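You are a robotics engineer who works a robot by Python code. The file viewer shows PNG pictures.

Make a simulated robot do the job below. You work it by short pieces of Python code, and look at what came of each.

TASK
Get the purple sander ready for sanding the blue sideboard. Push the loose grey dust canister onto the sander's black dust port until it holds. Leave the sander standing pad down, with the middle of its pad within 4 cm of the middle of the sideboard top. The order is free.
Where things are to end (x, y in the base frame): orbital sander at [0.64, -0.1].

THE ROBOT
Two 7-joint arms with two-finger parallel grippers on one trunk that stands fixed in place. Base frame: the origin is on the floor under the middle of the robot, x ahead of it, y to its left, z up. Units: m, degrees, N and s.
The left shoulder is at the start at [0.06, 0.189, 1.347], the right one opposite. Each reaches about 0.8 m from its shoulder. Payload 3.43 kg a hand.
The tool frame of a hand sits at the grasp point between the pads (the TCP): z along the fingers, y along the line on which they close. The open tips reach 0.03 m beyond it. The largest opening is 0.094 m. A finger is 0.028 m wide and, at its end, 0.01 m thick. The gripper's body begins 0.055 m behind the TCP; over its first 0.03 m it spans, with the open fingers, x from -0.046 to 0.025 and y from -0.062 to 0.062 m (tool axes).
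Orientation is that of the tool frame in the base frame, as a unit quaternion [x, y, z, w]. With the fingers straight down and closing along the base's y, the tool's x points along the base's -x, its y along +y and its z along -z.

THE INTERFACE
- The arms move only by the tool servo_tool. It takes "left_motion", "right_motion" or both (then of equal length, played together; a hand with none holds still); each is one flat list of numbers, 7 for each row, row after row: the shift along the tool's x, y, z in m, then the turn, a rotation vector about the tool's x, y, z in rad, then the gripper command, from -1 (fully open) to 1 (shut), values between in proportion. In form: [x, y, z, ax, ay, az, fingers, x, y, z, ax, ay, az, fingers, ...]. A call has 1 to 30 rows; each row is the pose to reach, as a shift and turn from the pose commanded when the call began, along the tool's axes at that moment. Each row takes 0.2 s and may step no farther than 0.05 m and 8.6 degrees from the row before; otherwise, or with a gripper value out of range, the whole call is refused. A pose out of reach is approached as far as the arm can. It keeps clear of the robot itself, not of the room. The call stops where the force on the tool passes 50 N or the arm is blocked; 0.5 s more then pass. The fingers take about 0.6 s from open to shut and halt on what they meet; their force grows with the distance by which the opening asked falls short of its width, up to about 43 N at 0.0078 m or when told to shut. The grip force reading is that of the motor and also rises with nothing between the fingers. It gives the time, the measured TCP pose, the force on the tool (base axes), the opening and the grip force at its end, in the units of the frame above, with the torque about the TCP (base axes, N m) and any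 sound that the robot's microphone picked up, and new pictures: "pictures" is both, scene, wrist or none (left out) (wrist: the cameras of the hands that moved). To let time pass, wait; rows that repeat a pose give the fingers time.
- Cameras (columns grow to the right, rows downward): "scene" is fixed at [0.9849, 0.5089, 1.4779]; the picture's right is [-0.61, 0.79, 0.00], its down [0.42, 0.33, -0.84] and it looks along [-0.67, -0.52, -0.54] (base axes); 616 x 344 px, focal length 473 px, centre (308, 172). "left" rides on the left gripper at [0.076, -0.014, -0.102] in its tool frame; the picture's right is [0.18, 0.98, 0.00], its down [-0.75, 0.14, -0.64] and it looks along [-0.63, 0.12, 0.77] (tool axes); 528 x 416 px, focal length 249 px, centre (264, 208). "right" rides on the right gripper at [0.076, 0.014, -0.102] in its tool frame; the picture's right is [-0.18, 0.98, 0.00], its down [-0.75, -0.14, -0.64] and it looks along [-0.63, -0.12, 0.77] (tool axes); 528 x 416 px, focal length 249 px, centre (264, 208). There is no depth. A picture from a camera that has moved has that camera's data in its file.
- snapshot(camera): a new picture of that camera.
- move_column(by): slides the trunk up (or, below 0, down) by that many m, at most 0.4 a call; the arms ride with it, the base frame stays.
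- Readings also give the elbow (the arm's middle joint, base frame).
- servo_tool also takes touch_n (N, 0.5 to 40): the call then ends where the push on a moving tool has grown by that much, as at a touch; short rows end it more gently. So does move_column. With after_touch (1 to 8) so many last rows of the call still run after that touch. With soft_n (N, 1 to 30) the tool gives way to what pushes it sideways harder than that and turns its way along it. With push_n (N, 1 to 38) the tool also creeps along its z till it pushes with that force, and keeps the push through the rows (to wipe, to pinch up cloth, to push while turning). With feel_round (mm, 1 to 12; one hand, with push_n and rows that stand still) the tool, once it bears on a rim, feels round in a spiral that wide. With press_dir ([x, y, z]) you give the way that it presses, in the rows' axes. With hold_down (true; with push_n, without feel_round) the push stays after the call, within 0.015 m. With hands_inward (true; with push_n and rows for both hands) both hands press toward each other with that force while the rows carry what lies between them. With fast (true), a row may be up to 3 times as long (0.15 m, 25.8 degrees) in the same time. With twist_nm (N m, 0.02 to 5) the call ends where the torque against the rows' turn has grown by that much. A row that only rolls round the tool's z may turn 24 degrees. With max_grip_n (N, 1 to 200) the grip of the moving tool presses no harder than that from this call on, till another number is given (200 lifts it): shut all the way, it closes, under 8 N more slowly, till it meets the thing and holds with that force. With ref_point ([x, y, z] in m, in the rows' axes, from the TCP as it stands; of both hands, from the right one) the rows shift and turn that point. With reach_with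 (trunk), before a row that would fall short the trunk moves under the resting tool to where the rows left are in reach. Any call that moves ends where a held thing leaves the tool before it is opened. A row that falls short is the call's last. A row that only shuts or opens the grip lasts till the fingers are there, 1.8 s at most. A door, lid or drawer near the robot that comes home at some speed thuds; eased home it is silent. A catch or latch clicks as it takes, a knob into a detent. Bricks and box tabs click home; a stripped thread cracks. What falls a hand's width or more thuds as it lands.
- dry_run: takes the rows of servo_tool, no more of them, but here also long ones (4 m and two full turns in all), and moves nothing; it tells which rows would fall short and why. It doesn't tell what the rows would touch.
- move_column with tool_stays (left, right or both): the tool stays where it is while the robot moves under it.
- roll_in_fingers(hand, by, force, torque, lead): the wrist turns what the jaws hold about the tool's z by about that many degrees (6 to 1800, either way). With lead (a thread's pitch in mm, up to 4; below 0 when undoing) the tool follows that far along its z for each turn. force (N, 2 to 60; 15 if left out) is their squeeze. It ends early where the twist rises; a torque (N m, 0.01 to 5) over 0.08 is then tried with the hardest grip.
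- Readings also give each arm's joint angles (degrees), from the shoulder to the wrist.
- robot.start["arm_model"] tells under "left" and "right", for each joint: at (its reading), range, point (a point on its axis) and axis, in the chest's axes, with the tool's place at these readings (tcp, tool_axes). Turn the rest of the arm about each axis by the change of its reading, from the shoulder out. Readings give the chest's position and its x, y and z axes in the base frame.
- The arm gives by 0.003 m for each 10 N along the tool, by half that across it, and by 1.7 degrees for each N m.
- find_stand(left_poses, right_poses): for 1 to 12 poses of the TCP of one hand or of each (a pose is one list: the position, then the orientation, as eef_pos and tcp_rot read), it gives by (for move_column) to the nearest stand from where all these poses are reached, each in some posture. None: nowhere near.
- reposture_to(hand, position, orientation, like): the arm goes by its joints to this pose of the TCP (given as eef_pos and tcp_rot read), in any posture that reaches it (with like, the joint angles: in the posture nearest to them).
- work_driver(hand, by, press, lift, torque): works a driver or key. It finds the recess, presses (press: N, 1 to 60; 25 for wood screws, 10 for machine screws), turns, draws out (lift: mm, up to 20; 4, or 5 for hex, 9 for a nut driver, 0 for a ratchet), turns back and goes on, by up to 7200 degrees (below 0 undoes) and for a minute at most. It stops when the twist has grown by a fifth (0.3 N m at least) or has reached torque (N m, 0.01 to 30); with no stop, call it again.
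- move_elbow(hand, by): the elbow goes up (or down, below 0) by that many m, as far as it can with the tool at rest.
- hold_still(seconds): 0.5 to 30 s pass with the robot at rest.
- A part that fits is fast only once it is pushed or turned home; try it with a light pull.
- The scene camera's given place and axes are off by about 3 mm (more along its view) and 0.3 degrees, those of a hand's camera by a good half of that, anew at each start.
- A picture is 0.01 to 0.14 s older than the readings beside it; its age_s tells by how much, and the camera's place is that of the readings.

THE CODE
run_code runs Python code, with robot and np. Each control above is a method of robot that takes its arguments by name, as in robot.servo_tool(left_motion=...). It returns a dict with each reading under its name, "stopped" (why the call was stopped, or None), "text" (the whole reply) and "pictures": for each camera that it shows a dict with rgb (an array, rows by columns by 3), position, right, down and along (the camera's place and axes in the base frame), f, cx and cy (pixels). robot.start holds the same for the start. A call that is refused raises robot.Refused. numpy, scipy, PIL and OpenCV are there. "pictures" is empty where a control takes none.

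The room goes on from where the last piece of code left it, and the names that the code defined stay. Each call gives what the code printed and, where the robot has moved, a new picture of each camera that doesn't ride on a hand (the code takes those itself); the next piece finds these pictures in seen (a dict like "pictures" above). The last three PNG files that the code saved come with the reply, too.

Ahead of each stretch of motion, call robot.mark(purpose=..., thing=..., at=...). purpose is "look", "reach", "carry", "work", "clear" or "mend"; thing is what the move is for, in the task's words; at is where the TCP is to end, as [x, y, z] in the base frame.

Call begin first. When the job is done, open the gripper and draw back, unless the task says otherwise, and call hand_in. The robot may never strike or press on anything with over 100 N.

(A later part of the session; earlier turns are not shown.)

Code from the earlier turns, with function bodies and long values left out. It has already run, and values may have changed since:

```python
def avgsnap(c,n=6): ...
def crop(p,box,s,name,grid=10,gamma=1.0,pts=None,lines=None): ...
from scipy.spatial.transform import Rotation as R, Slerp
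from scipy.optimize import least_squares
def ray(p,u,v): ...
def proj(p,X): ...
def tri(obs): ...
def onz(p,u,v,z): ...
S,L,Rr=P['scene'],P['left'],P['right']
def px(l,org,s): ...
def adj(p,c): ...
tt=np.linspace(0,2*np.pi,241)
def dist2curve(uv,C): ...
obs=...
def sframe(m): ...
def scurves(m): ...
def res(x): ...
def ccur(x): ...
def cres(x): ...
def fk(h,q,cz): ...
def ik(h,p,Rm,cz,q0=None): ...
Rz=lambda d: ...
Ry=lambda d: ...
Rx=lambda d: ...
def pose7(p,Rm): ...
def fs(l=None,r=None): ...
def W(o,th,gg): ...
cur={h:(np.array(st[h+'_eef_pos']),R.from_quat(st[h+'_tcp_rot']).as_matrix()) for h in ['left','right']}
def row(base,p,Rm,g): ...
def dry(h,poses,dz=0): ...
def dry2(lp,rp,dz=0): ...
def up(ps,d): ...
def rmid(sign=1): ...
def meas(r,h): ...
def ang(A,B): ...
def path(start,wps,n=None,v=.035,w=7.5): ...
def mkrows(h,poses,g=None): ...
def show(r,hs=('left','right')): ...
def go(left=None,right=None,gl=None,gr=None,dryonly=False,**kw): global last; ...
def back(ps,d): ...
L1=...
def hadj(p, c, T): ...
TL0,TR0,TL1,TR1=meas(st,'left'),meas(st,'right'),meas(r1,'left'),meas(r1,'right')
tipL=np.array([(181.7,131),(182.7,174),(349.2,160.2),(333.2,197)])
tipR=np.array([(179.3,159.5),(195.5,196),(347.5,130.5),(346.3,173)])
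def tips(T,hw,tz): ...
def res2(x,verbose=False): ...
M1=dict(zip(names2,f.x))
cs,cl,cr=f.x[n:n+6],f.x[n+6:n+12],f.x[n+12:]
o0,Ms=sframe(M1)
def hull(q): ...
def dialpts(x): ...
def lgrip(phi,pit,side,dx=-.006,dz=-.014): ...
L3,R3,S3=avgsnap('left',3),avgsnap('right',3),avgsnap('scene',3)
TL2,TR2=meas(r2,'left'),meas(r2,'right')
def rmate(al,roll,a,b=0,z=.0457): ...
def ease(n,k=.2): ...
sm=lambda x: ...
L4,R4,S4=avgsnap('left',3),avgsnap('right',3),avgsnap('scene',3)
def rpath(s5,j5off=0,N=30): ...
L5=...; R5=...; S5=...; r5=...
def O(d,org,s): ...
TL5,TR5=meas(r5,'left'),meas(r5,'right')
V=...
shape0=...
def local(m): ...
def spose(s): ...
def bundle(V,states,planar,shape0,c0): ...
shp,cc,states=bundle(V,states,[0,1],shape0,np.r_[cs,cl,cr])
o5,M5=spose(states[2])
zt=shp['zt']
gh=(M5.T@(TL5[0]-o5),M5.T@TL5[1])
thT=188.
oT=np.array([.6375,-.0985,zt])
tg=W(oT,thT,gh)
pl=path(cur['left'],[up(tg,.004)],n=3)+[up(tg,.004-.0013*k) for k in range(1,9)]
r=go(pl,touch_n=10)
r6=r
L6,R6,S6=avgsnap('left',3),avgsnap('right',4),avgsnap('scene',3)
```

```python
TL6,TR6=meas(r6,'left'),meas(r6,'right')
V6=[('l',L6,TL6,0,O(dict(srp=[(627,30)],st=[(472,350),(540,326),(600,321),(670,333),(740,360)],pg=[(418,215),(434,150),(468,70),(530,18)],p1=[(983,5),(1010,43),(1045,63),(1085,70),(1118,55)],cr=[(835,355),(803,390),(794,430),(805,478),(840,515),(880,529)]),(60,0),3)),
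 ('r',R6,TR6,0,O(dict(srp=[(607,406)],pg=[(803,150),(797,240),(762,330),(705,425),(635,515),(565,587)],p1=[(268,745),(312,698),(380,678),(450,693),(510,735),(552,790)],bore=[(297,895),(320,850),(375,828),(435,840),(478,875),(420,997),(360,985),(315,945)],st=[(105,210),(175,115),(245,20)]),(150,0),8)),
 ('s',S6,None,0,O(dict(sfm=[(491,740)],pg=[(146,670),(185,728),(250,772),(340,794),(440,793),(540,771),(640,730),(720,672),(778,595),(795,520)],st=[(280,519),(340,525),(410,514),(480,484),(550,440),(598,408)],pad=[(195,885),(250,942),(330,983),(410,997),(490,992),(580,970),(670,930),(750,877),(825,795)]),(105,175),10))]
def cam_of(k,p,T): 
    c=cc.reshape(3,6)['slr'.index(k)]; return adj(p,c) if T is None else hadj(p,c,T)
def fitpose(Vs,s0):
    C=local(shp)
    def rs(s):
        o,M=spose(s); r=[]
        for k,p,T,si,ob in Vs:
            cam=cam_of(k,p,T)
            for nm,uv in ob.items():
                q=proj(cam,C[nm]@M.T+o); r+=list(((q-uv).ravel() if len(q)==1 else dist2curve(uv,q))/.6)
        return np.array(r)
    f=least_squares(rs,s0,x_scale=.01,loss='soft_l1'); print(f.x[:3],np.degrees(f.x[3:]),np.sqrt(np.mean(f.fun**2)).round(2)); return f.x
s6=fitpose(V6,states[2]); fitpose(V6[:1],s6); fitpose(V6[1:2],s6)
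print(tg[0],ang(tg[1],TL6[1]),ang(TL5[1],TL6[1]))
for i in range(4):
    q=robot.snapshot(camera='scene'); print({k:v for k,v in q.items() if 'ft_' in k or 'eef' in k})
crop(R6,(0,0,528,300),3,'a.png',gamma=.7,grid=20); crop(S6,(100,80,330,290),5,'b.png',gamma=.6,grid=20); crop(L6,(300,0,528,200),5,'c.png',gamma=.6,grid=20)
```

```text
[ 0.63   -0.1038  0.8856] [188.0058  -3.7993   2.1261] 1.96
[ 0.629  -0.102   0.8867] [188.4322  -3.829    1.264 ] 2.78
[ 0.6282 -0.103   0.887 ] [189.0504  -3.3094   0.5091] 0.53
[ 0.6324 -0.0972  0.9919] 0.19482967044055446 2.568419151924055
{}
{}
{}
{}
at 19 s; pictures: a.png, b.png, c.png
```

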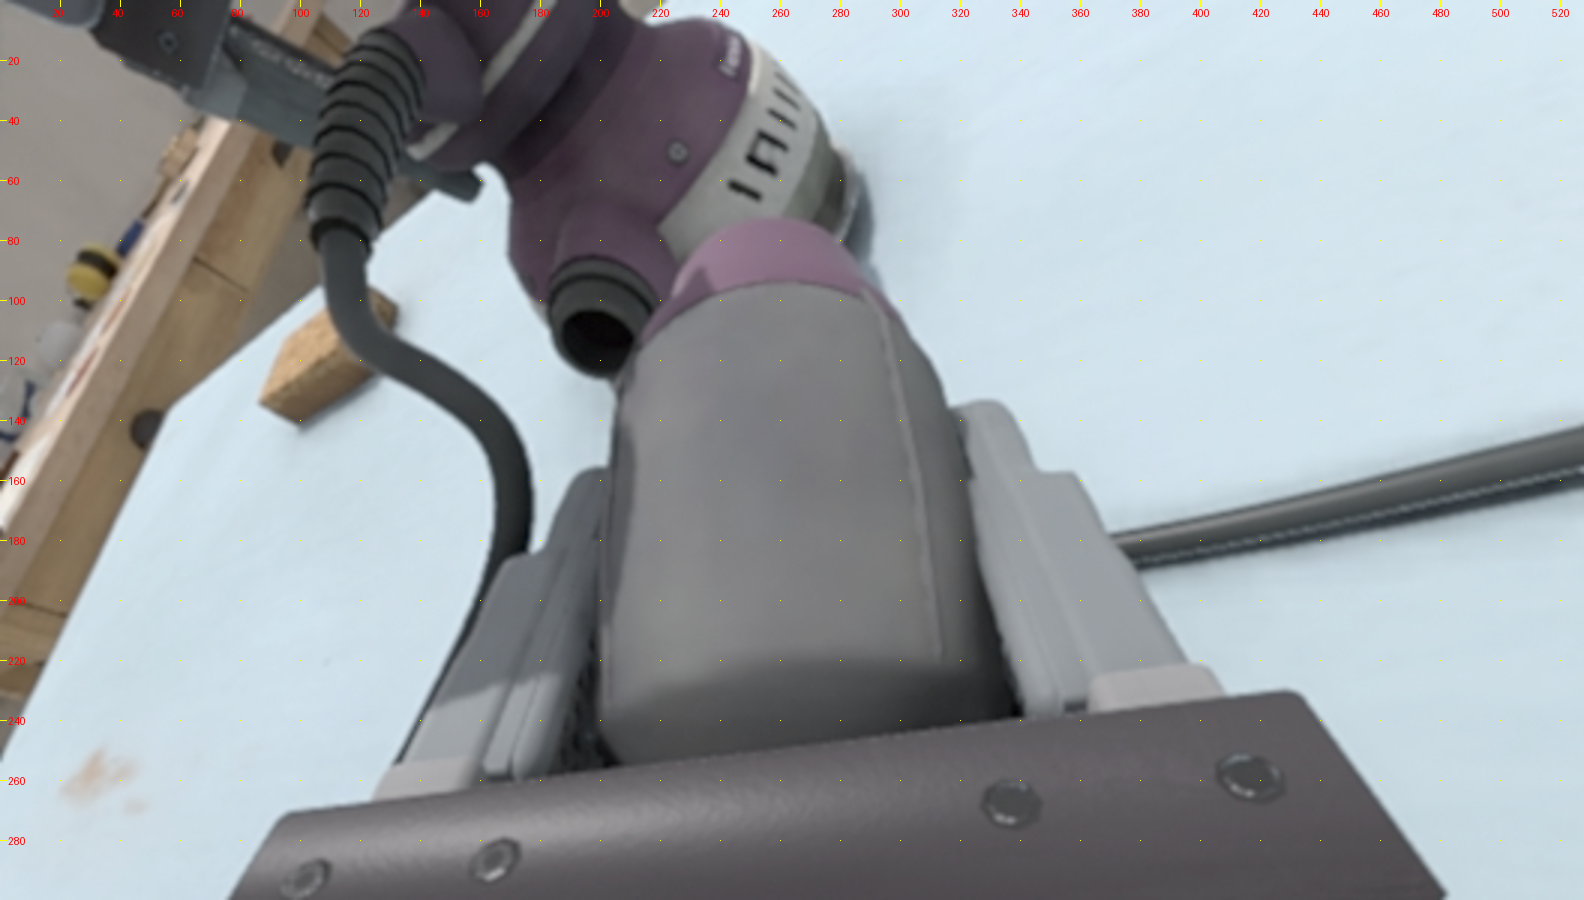

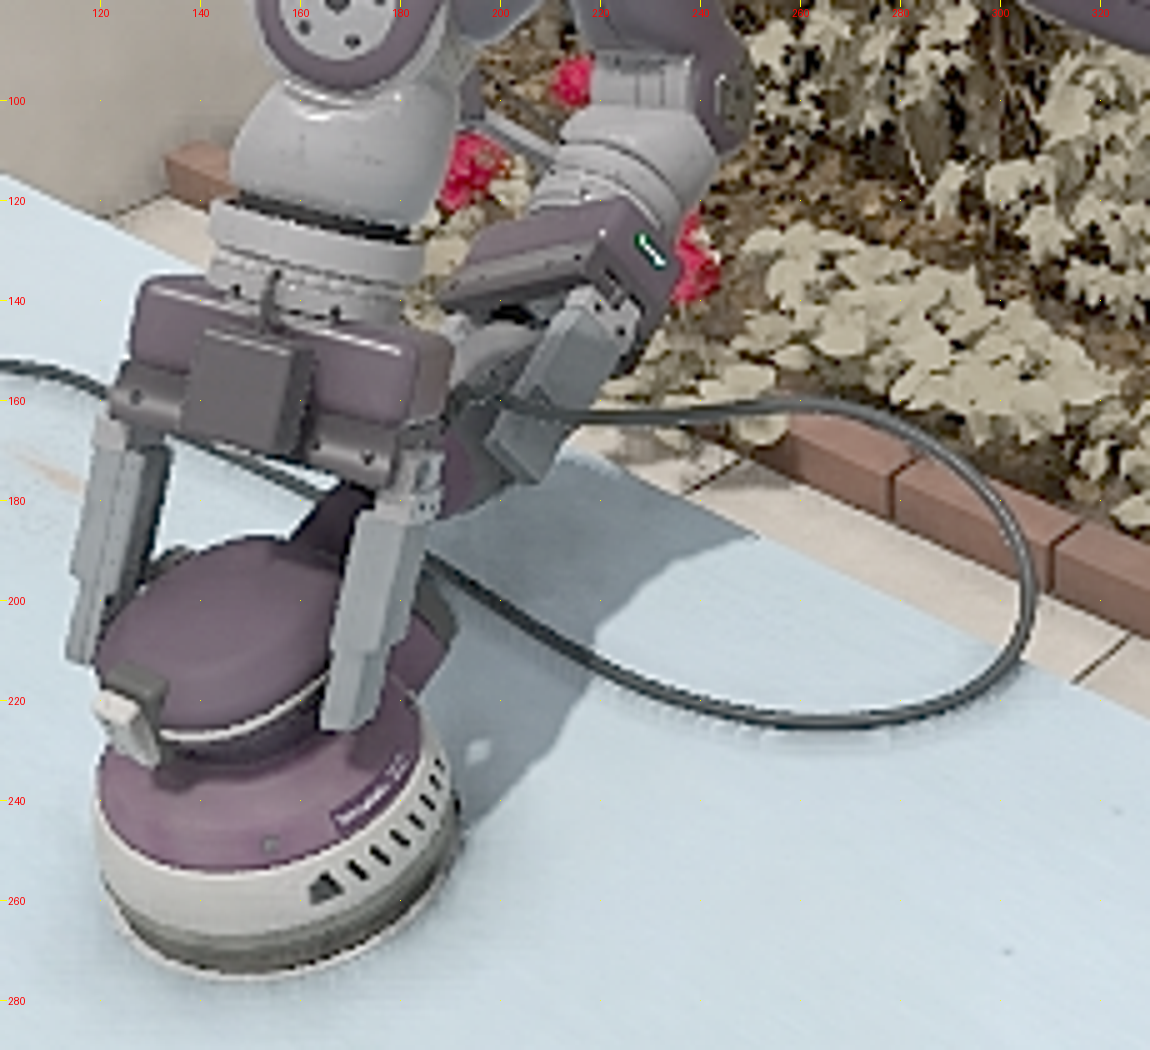

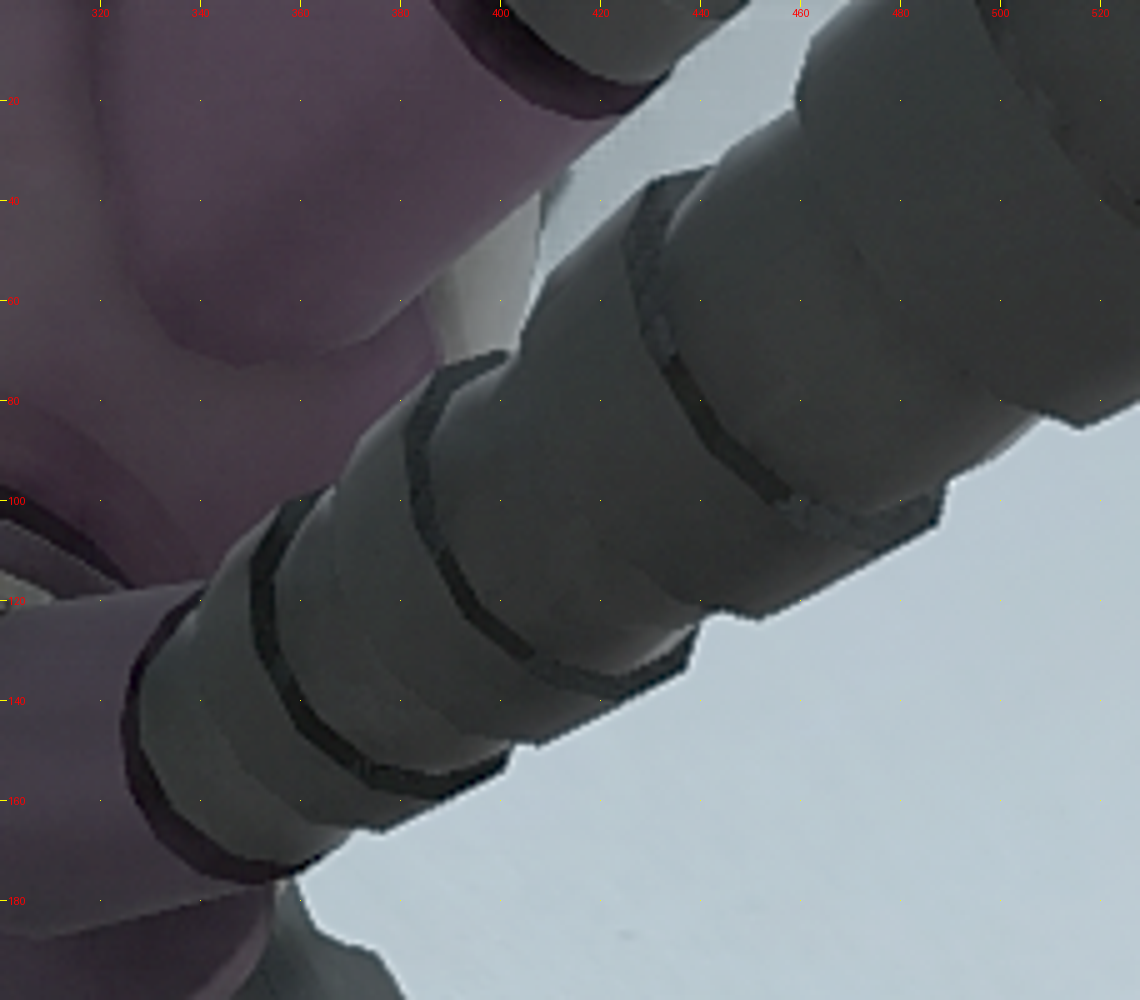

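```python
o6,M6=spose(s6); piv=o6+M6@[.002,0,.099]
flat=np.array([o6[0],o6[1],.881])+Rz(188)@[.002,0,.099]
d=flat-piv; print(d)
tg=(cur['left'][0]+d,cur['left'][1])
robot.mark(purpose='carry',thing='purple sander',at=[float(v) for v in tg[0]])
r=go(path(cur['left'],[tg],n=3)+[up(tg,-.0015),up(tg,-.003)]); r7=r
L7,R7,S7=avgsnap('left',3),avgsnap('right',4),avgsnap('scene',3)
crop(R7,(150,10,300,145),8,'a.png',gamma=.5); crop(S7,(105,175,205,285),10,'b.png',gamma=.7); crop(L7,(60,0,480,300),3,'c.png',gamma=.6,grid=20)
```

```text
[-0.006  -0.0046 -0.0045]
t 20.5 stopped None chest [0.0026, -0.0005, 1.2279]
left [ 0.6254 -0.102   0.9979] err [0.0004 0.0002 0.0055] 0.58 F [3.2, 2.1, 0.4] T [0.4, 0.01, -0.12] w 0.0777 42.7 [-33.5, 72.6, -4.2, 56.4, -34.6, 37.3, 89.4]
right [ 0.4446 -0.1958  0.9458] err [-0.0014 -0.0025 -0.0013] 0.38 F [-2.3, -1.6, -4.2] T [-0.08, -0.01, 0.07] w 0.061 42.9 [18.3, 34.6, 68.6, 89.9, -34.8, -80.5, -162.7]
  > left joints allow a turn about the tool's z of: [260.0, -80.0]
at 21 s; pictures: scene, a.png, b.png, c.png
```

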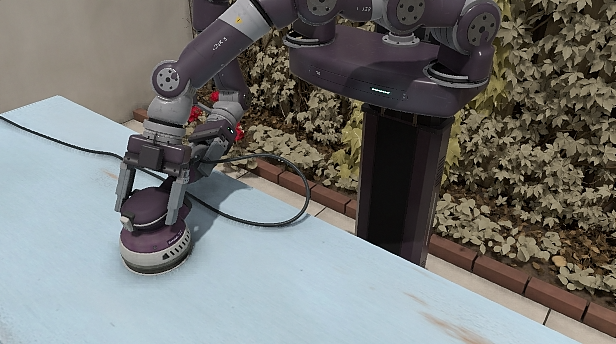

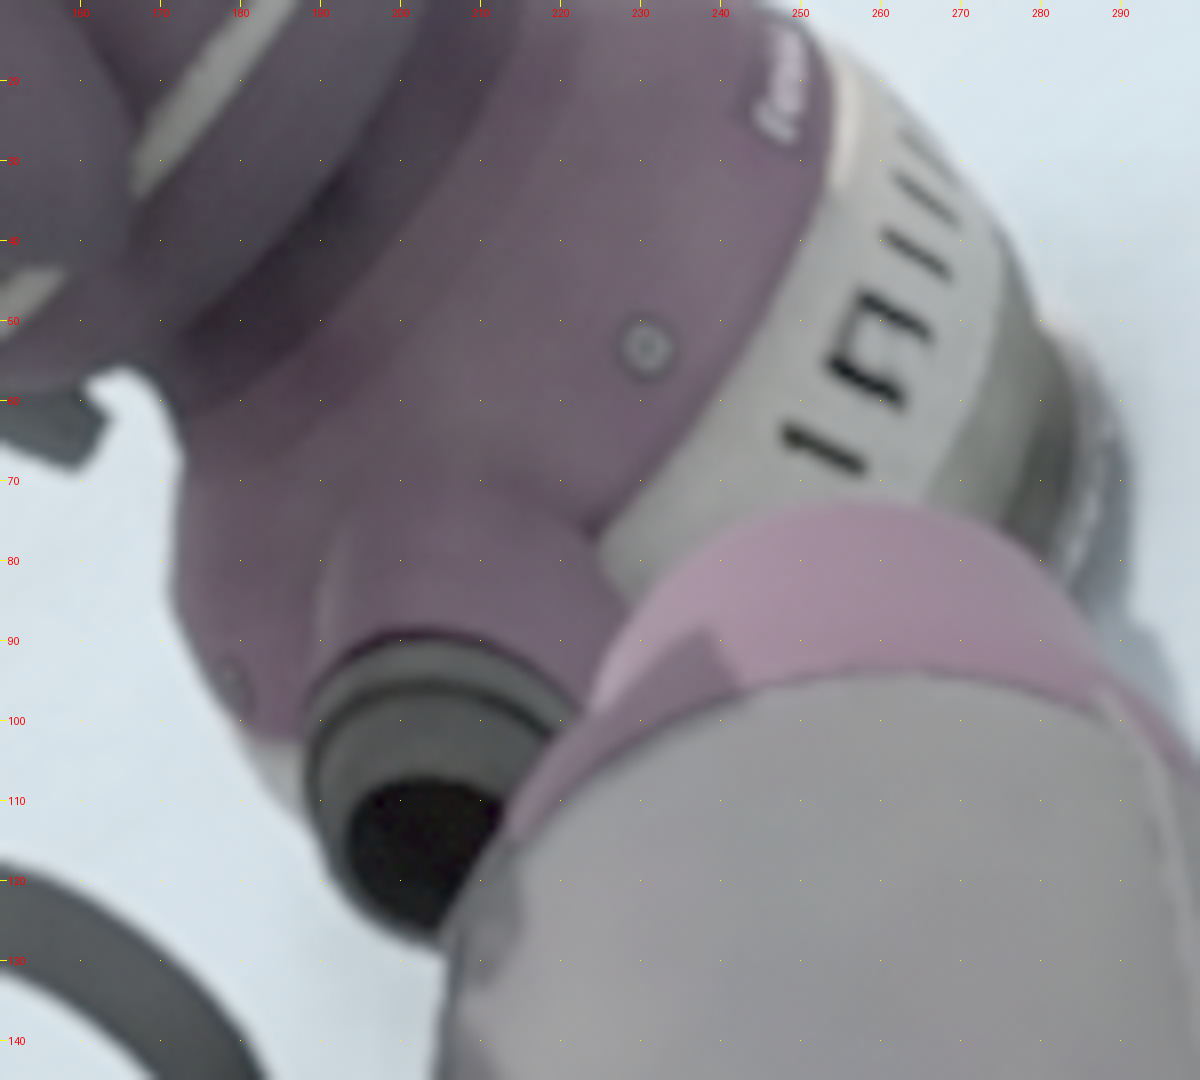

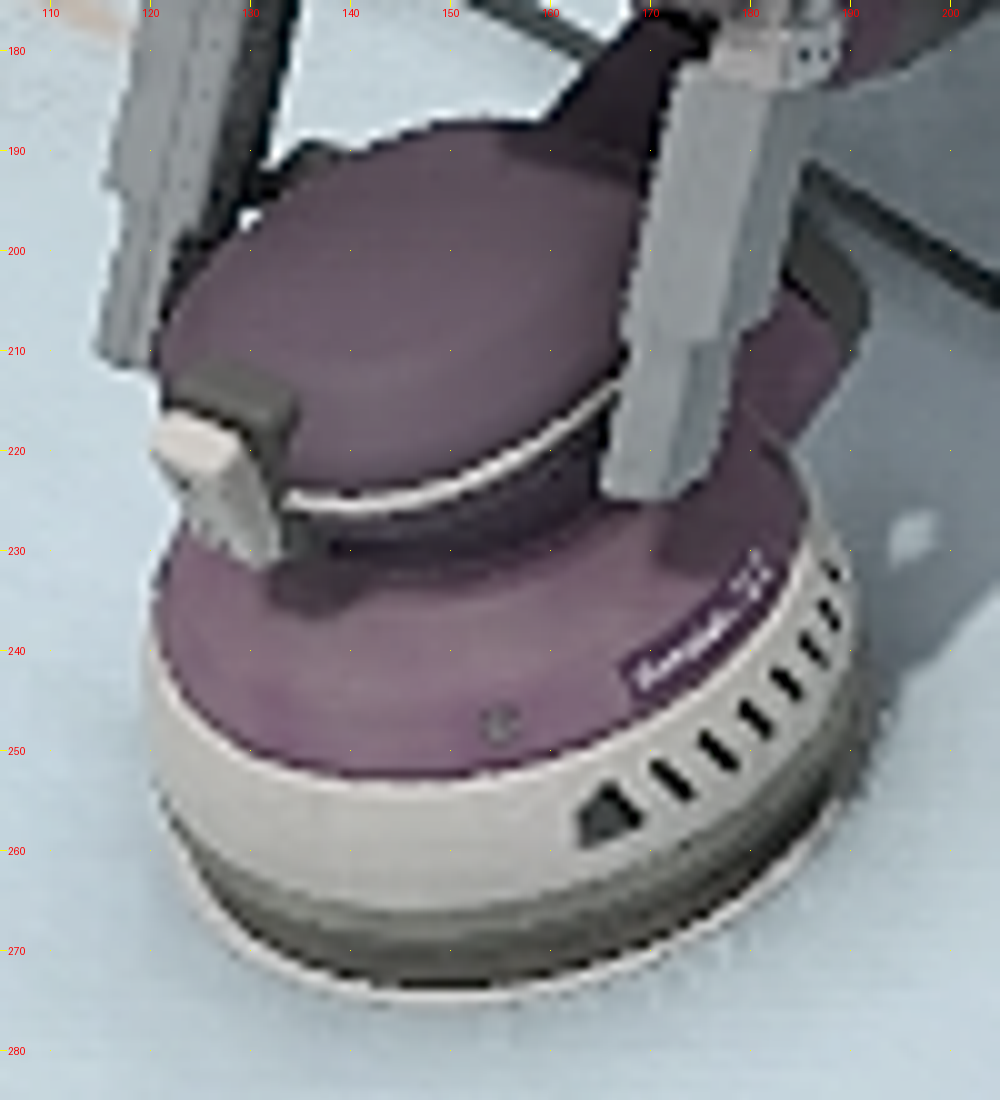

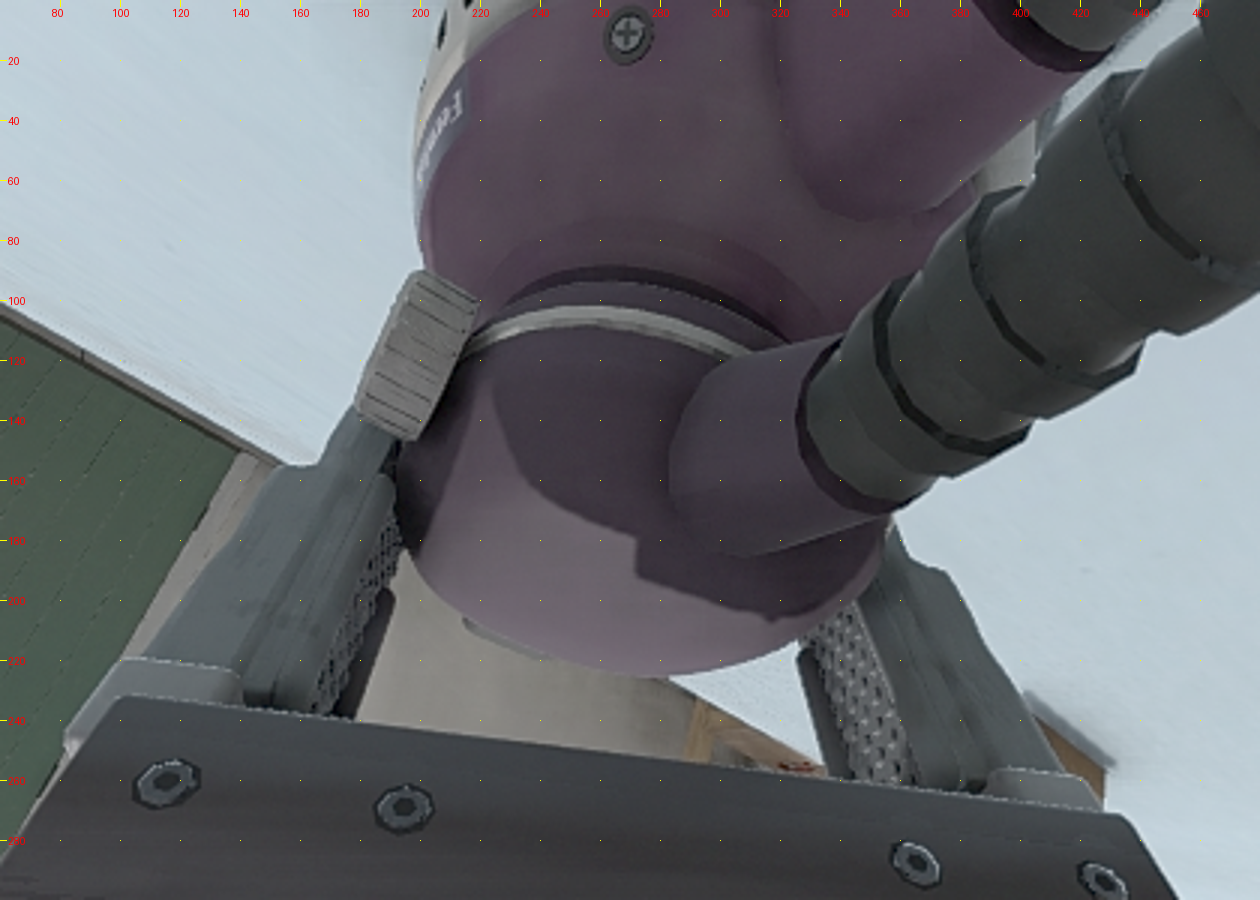

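```python
TL7,TR7=meas(r7,'left'),meas(r7,'right')
cR6,cS=cam_of('r',R6,TR6),cam_of('s',S6,None)
sc=px([(440,420),(470,402),(500,404),(560,413),(650,415),(720,410),(790,403),(850,410),(920,445),(990,510),(1027,590),(1015,655),(950,705),(830,722),(700,705),(590,660),(440,565),(320,495),(180,435)],(100,80),5)
for uv in px([(380,60),(345,180),(342,240),(350,310),(400,360),(470,405),(508,470),(512,530),(490,600),(420,750),(1130,550),(1350,500),(1570,450)],(0,0),3):
    oo,d=ray(cR6,*uv); ts=np.linspace(.08,.45,741); X=oo+ts[:,None]*d; e=np.abs(dist2curve(proj(cS,X),sc))
    ii=[i for i in range(1,len(e)-1) if e[i]<=e[i-1] and e[i]<=e[i+1] and e[i]<4]
    print(uv,[(X[i].round(3),((X[i]-TR6[0])@TR6[1]).round(3)) for i in ii])
crop(R7,(0,0,528,416),3,'a.png',gamma=.7,grid=20); crop(S7,(160,100,330,240),8,'b.png',gamma=.6,grid=10)
```

```text
[126.6667  20.    ] [(array([ 0.579, -0.106,  1.007]), array([ 0.081, -0.087,  0.125]))]
[115.  60.] [(array([ 0.52 , -0.126,  1.009]), array([ 0.063, -0.077,  0.066])), (array([ 0.572, -0.073,  0.997]), array([ 0.059, -0.113,  0.132]))]
[114.  80.] [(array([ 0.505, -0.13 ,  1.006]), array([ 0.055, -0.075,  0.052])), (array([ 0.567, -0.059,  0.989]), array([ 0.046, -0.123,  0.134]))]
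[116.6667 103.3333] [(array([ 0.492, -0.13 ,  1.001]), array([ 0.046, -0.075,  0.042])), (array([ 0.558, -0.045,  0.977]), array([ 0.028, -0.132,  0.135]))]
[133.3333 120.    ] [(array([ 0.483, -0.138,  0.993]), array([ 0.038, -0.066,  0.034])), (array([ 0.547, -0.053,  0.963]), array([ 0.013, -0.121,  0.127]))]
[156.6667 135.    ] [(array([ 0.474, -0.15 ,  0.985]), array([ 0.03 , -0.053,  0.026])), (array([ 0.533, -0.072,  0.947]), array([-0.   , -0.1  ,  0.115]))]
[169.3333 156.6667] [(array([ 0.464, -0.153,  0.977]), array([ 0.021, -0.048,  0.018])), (array([ 0.521, -0.072,  0.93 ]), array([-0.02 , -0.095,  0.109]))]
[170.6667 176.6667] [(array([ 0.455, -0.151,  0.972]), array([ 0.012, -0.049,  0.013])), (array([ 0.509, -0.06 ,  0.917]), array([-0.04 , -0.102,  0.107]))]
[163.3333 200.    ] [(array([ 0.445, -0.143,  0.968]), array([ 0.002, -0.057,  0.007])), (array([ 0.495, -0.036,  0.905]), array([-0.064, -0.12 ,  0.105]))]
[140. 250.] [(array([ 0.42 , -0.123,  0.963]), array([-0.019, -0.076, -0.007])), (array([0.45 , 0.013, 0.889]), array([-0.112, -0.164,  0.085]))]
[376.6667 183.3333] [(array([ 0.473, -0.237,  0.884]), array([-0.029,  0.066,  0.034]))]
[450.     166.6667] [(array([ 0.473, -0.275,  0.885]), array([-0.015,  0.1  ,  0.022]))]
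[523.3333 150.    ] [(array([ 0.474, -0.305,  0.885]), array([-0.006,  0.127,  0.014]))]
at 21 s; pictures: a.png, b.png
```

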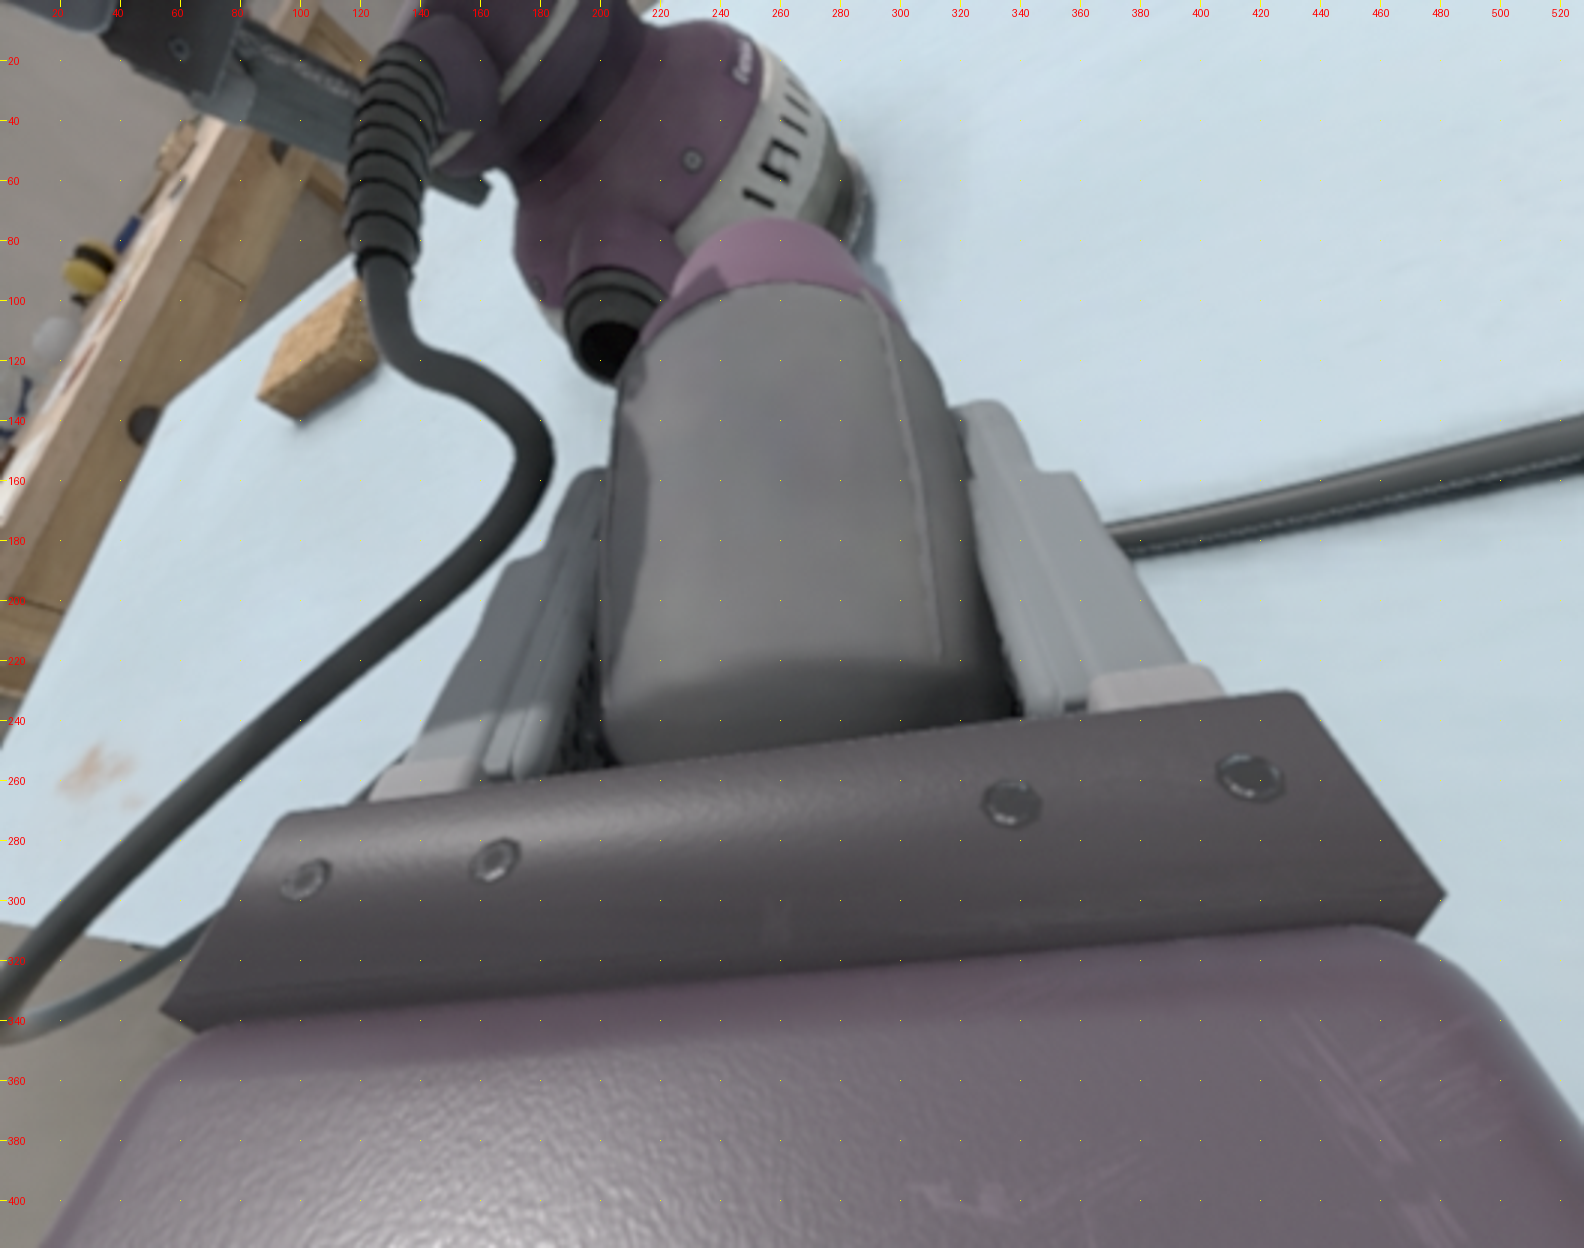

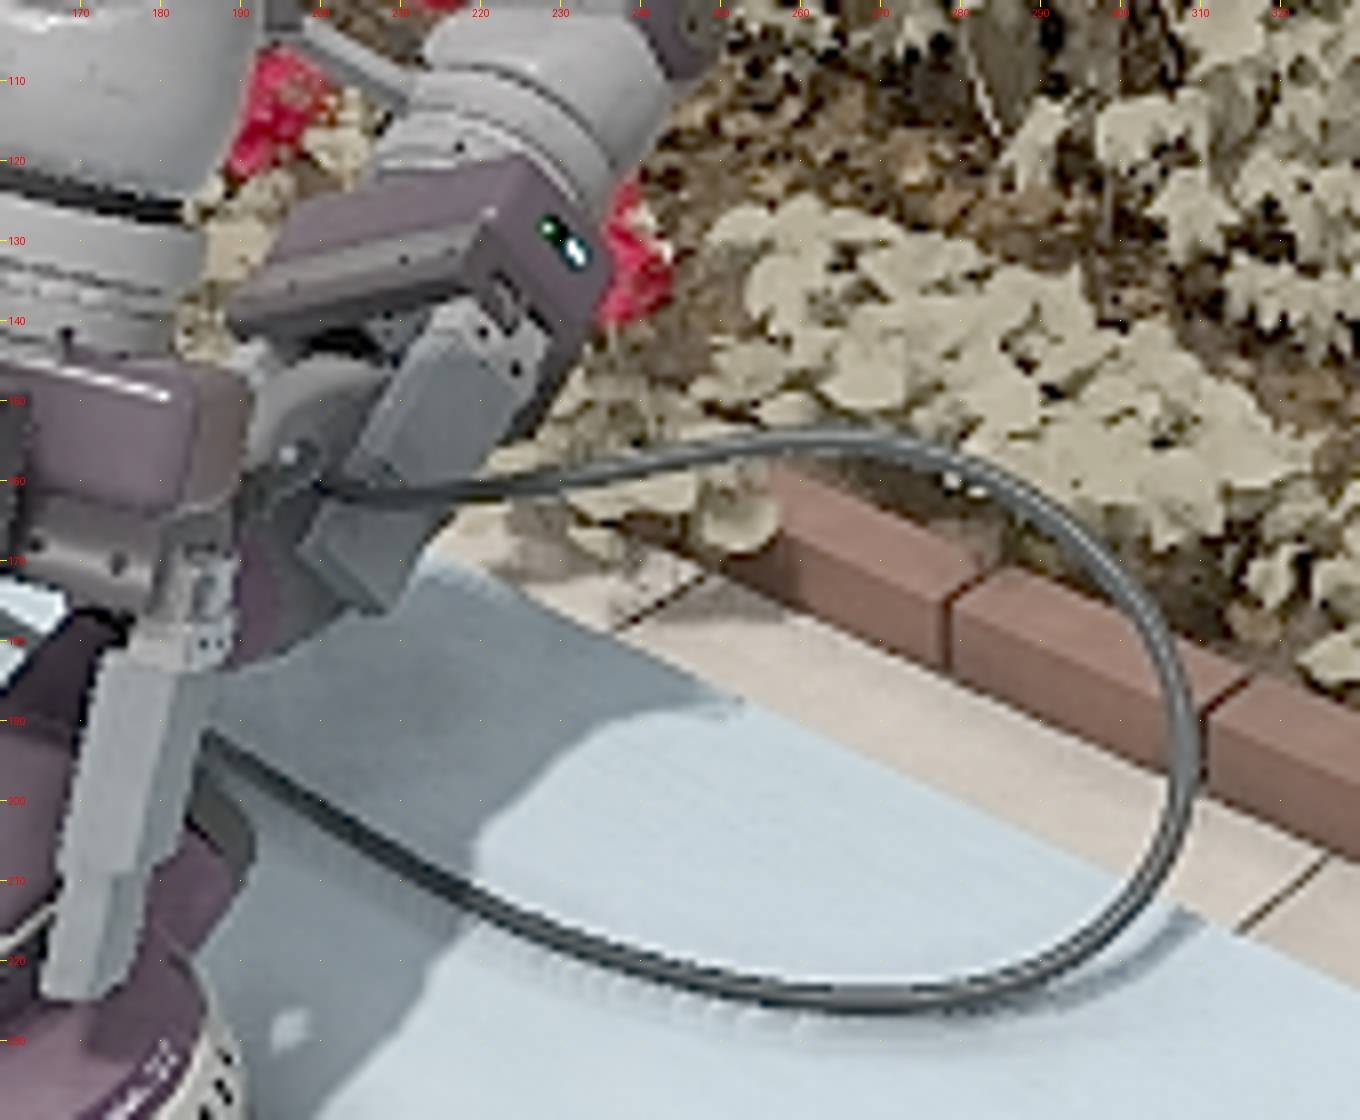

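```python
cur['right']=meas(r7,'right')
oS=np.array([.627,-.105,.881]); thS=189.
print(Rz(-thS)@(cur['right'][0]-oS))
tg=W(oS,thS,rmate(22,-20,.2,.06,.049))
robot.mark(purpose='carry',thing='grey dust canister',at=[float(v) for v in W(oS,thS,rmate(22,-16,.165))[0]])
pr=path(cur['right'],[tg],n=4); print(go(right=pr,dryonly=True))
r=go(right=pr); r8=r
L8,R8,S8=avgsnap('left',3),avgsnap('right',4),avgsnap('scene',3)
crop(R8,(0,0,528,416),3,'a.png',gamma=.7,grid=20); crop(S8,(100,100,340,290),6,'b.png',gamma=.6,grid=10); crop(R8,(130,0,280,135),8,'c.png',gamma=.5)
```

```text
[0.1944 0.0611 0.0648]
every row is in reach
t 21.9 stopped None chest [0.0023, -0.0021, 1.2284]
left [ 0.6235 -0.1021  0.9958] err [-0.0015  0.0001  0.0034] 0.34 F [0.4, -1.6, -4.5] T [-0.02, 0.01, -0.06] w 0.0778 42.8 [-33.5, 72.6, -4.1, 56.6, -34.0, 37.1, 89.2]
right [ 0.4383 -0.1937  0.9306] err [-0.0005  0.0018  0.0006] 0.31 F [0.7, 0.3, -0.1] T [-0.01, 0.0, -0.03] w 0.061 42.7 [17.3, 37.3, 70.0, 87.4, -32.2, -81.8, -166.7]
  > right joints allow a turn about the tool's z of: [340.0, -10.0]
at 22 s; pictures: scene, a.png, b.png, c.png
```

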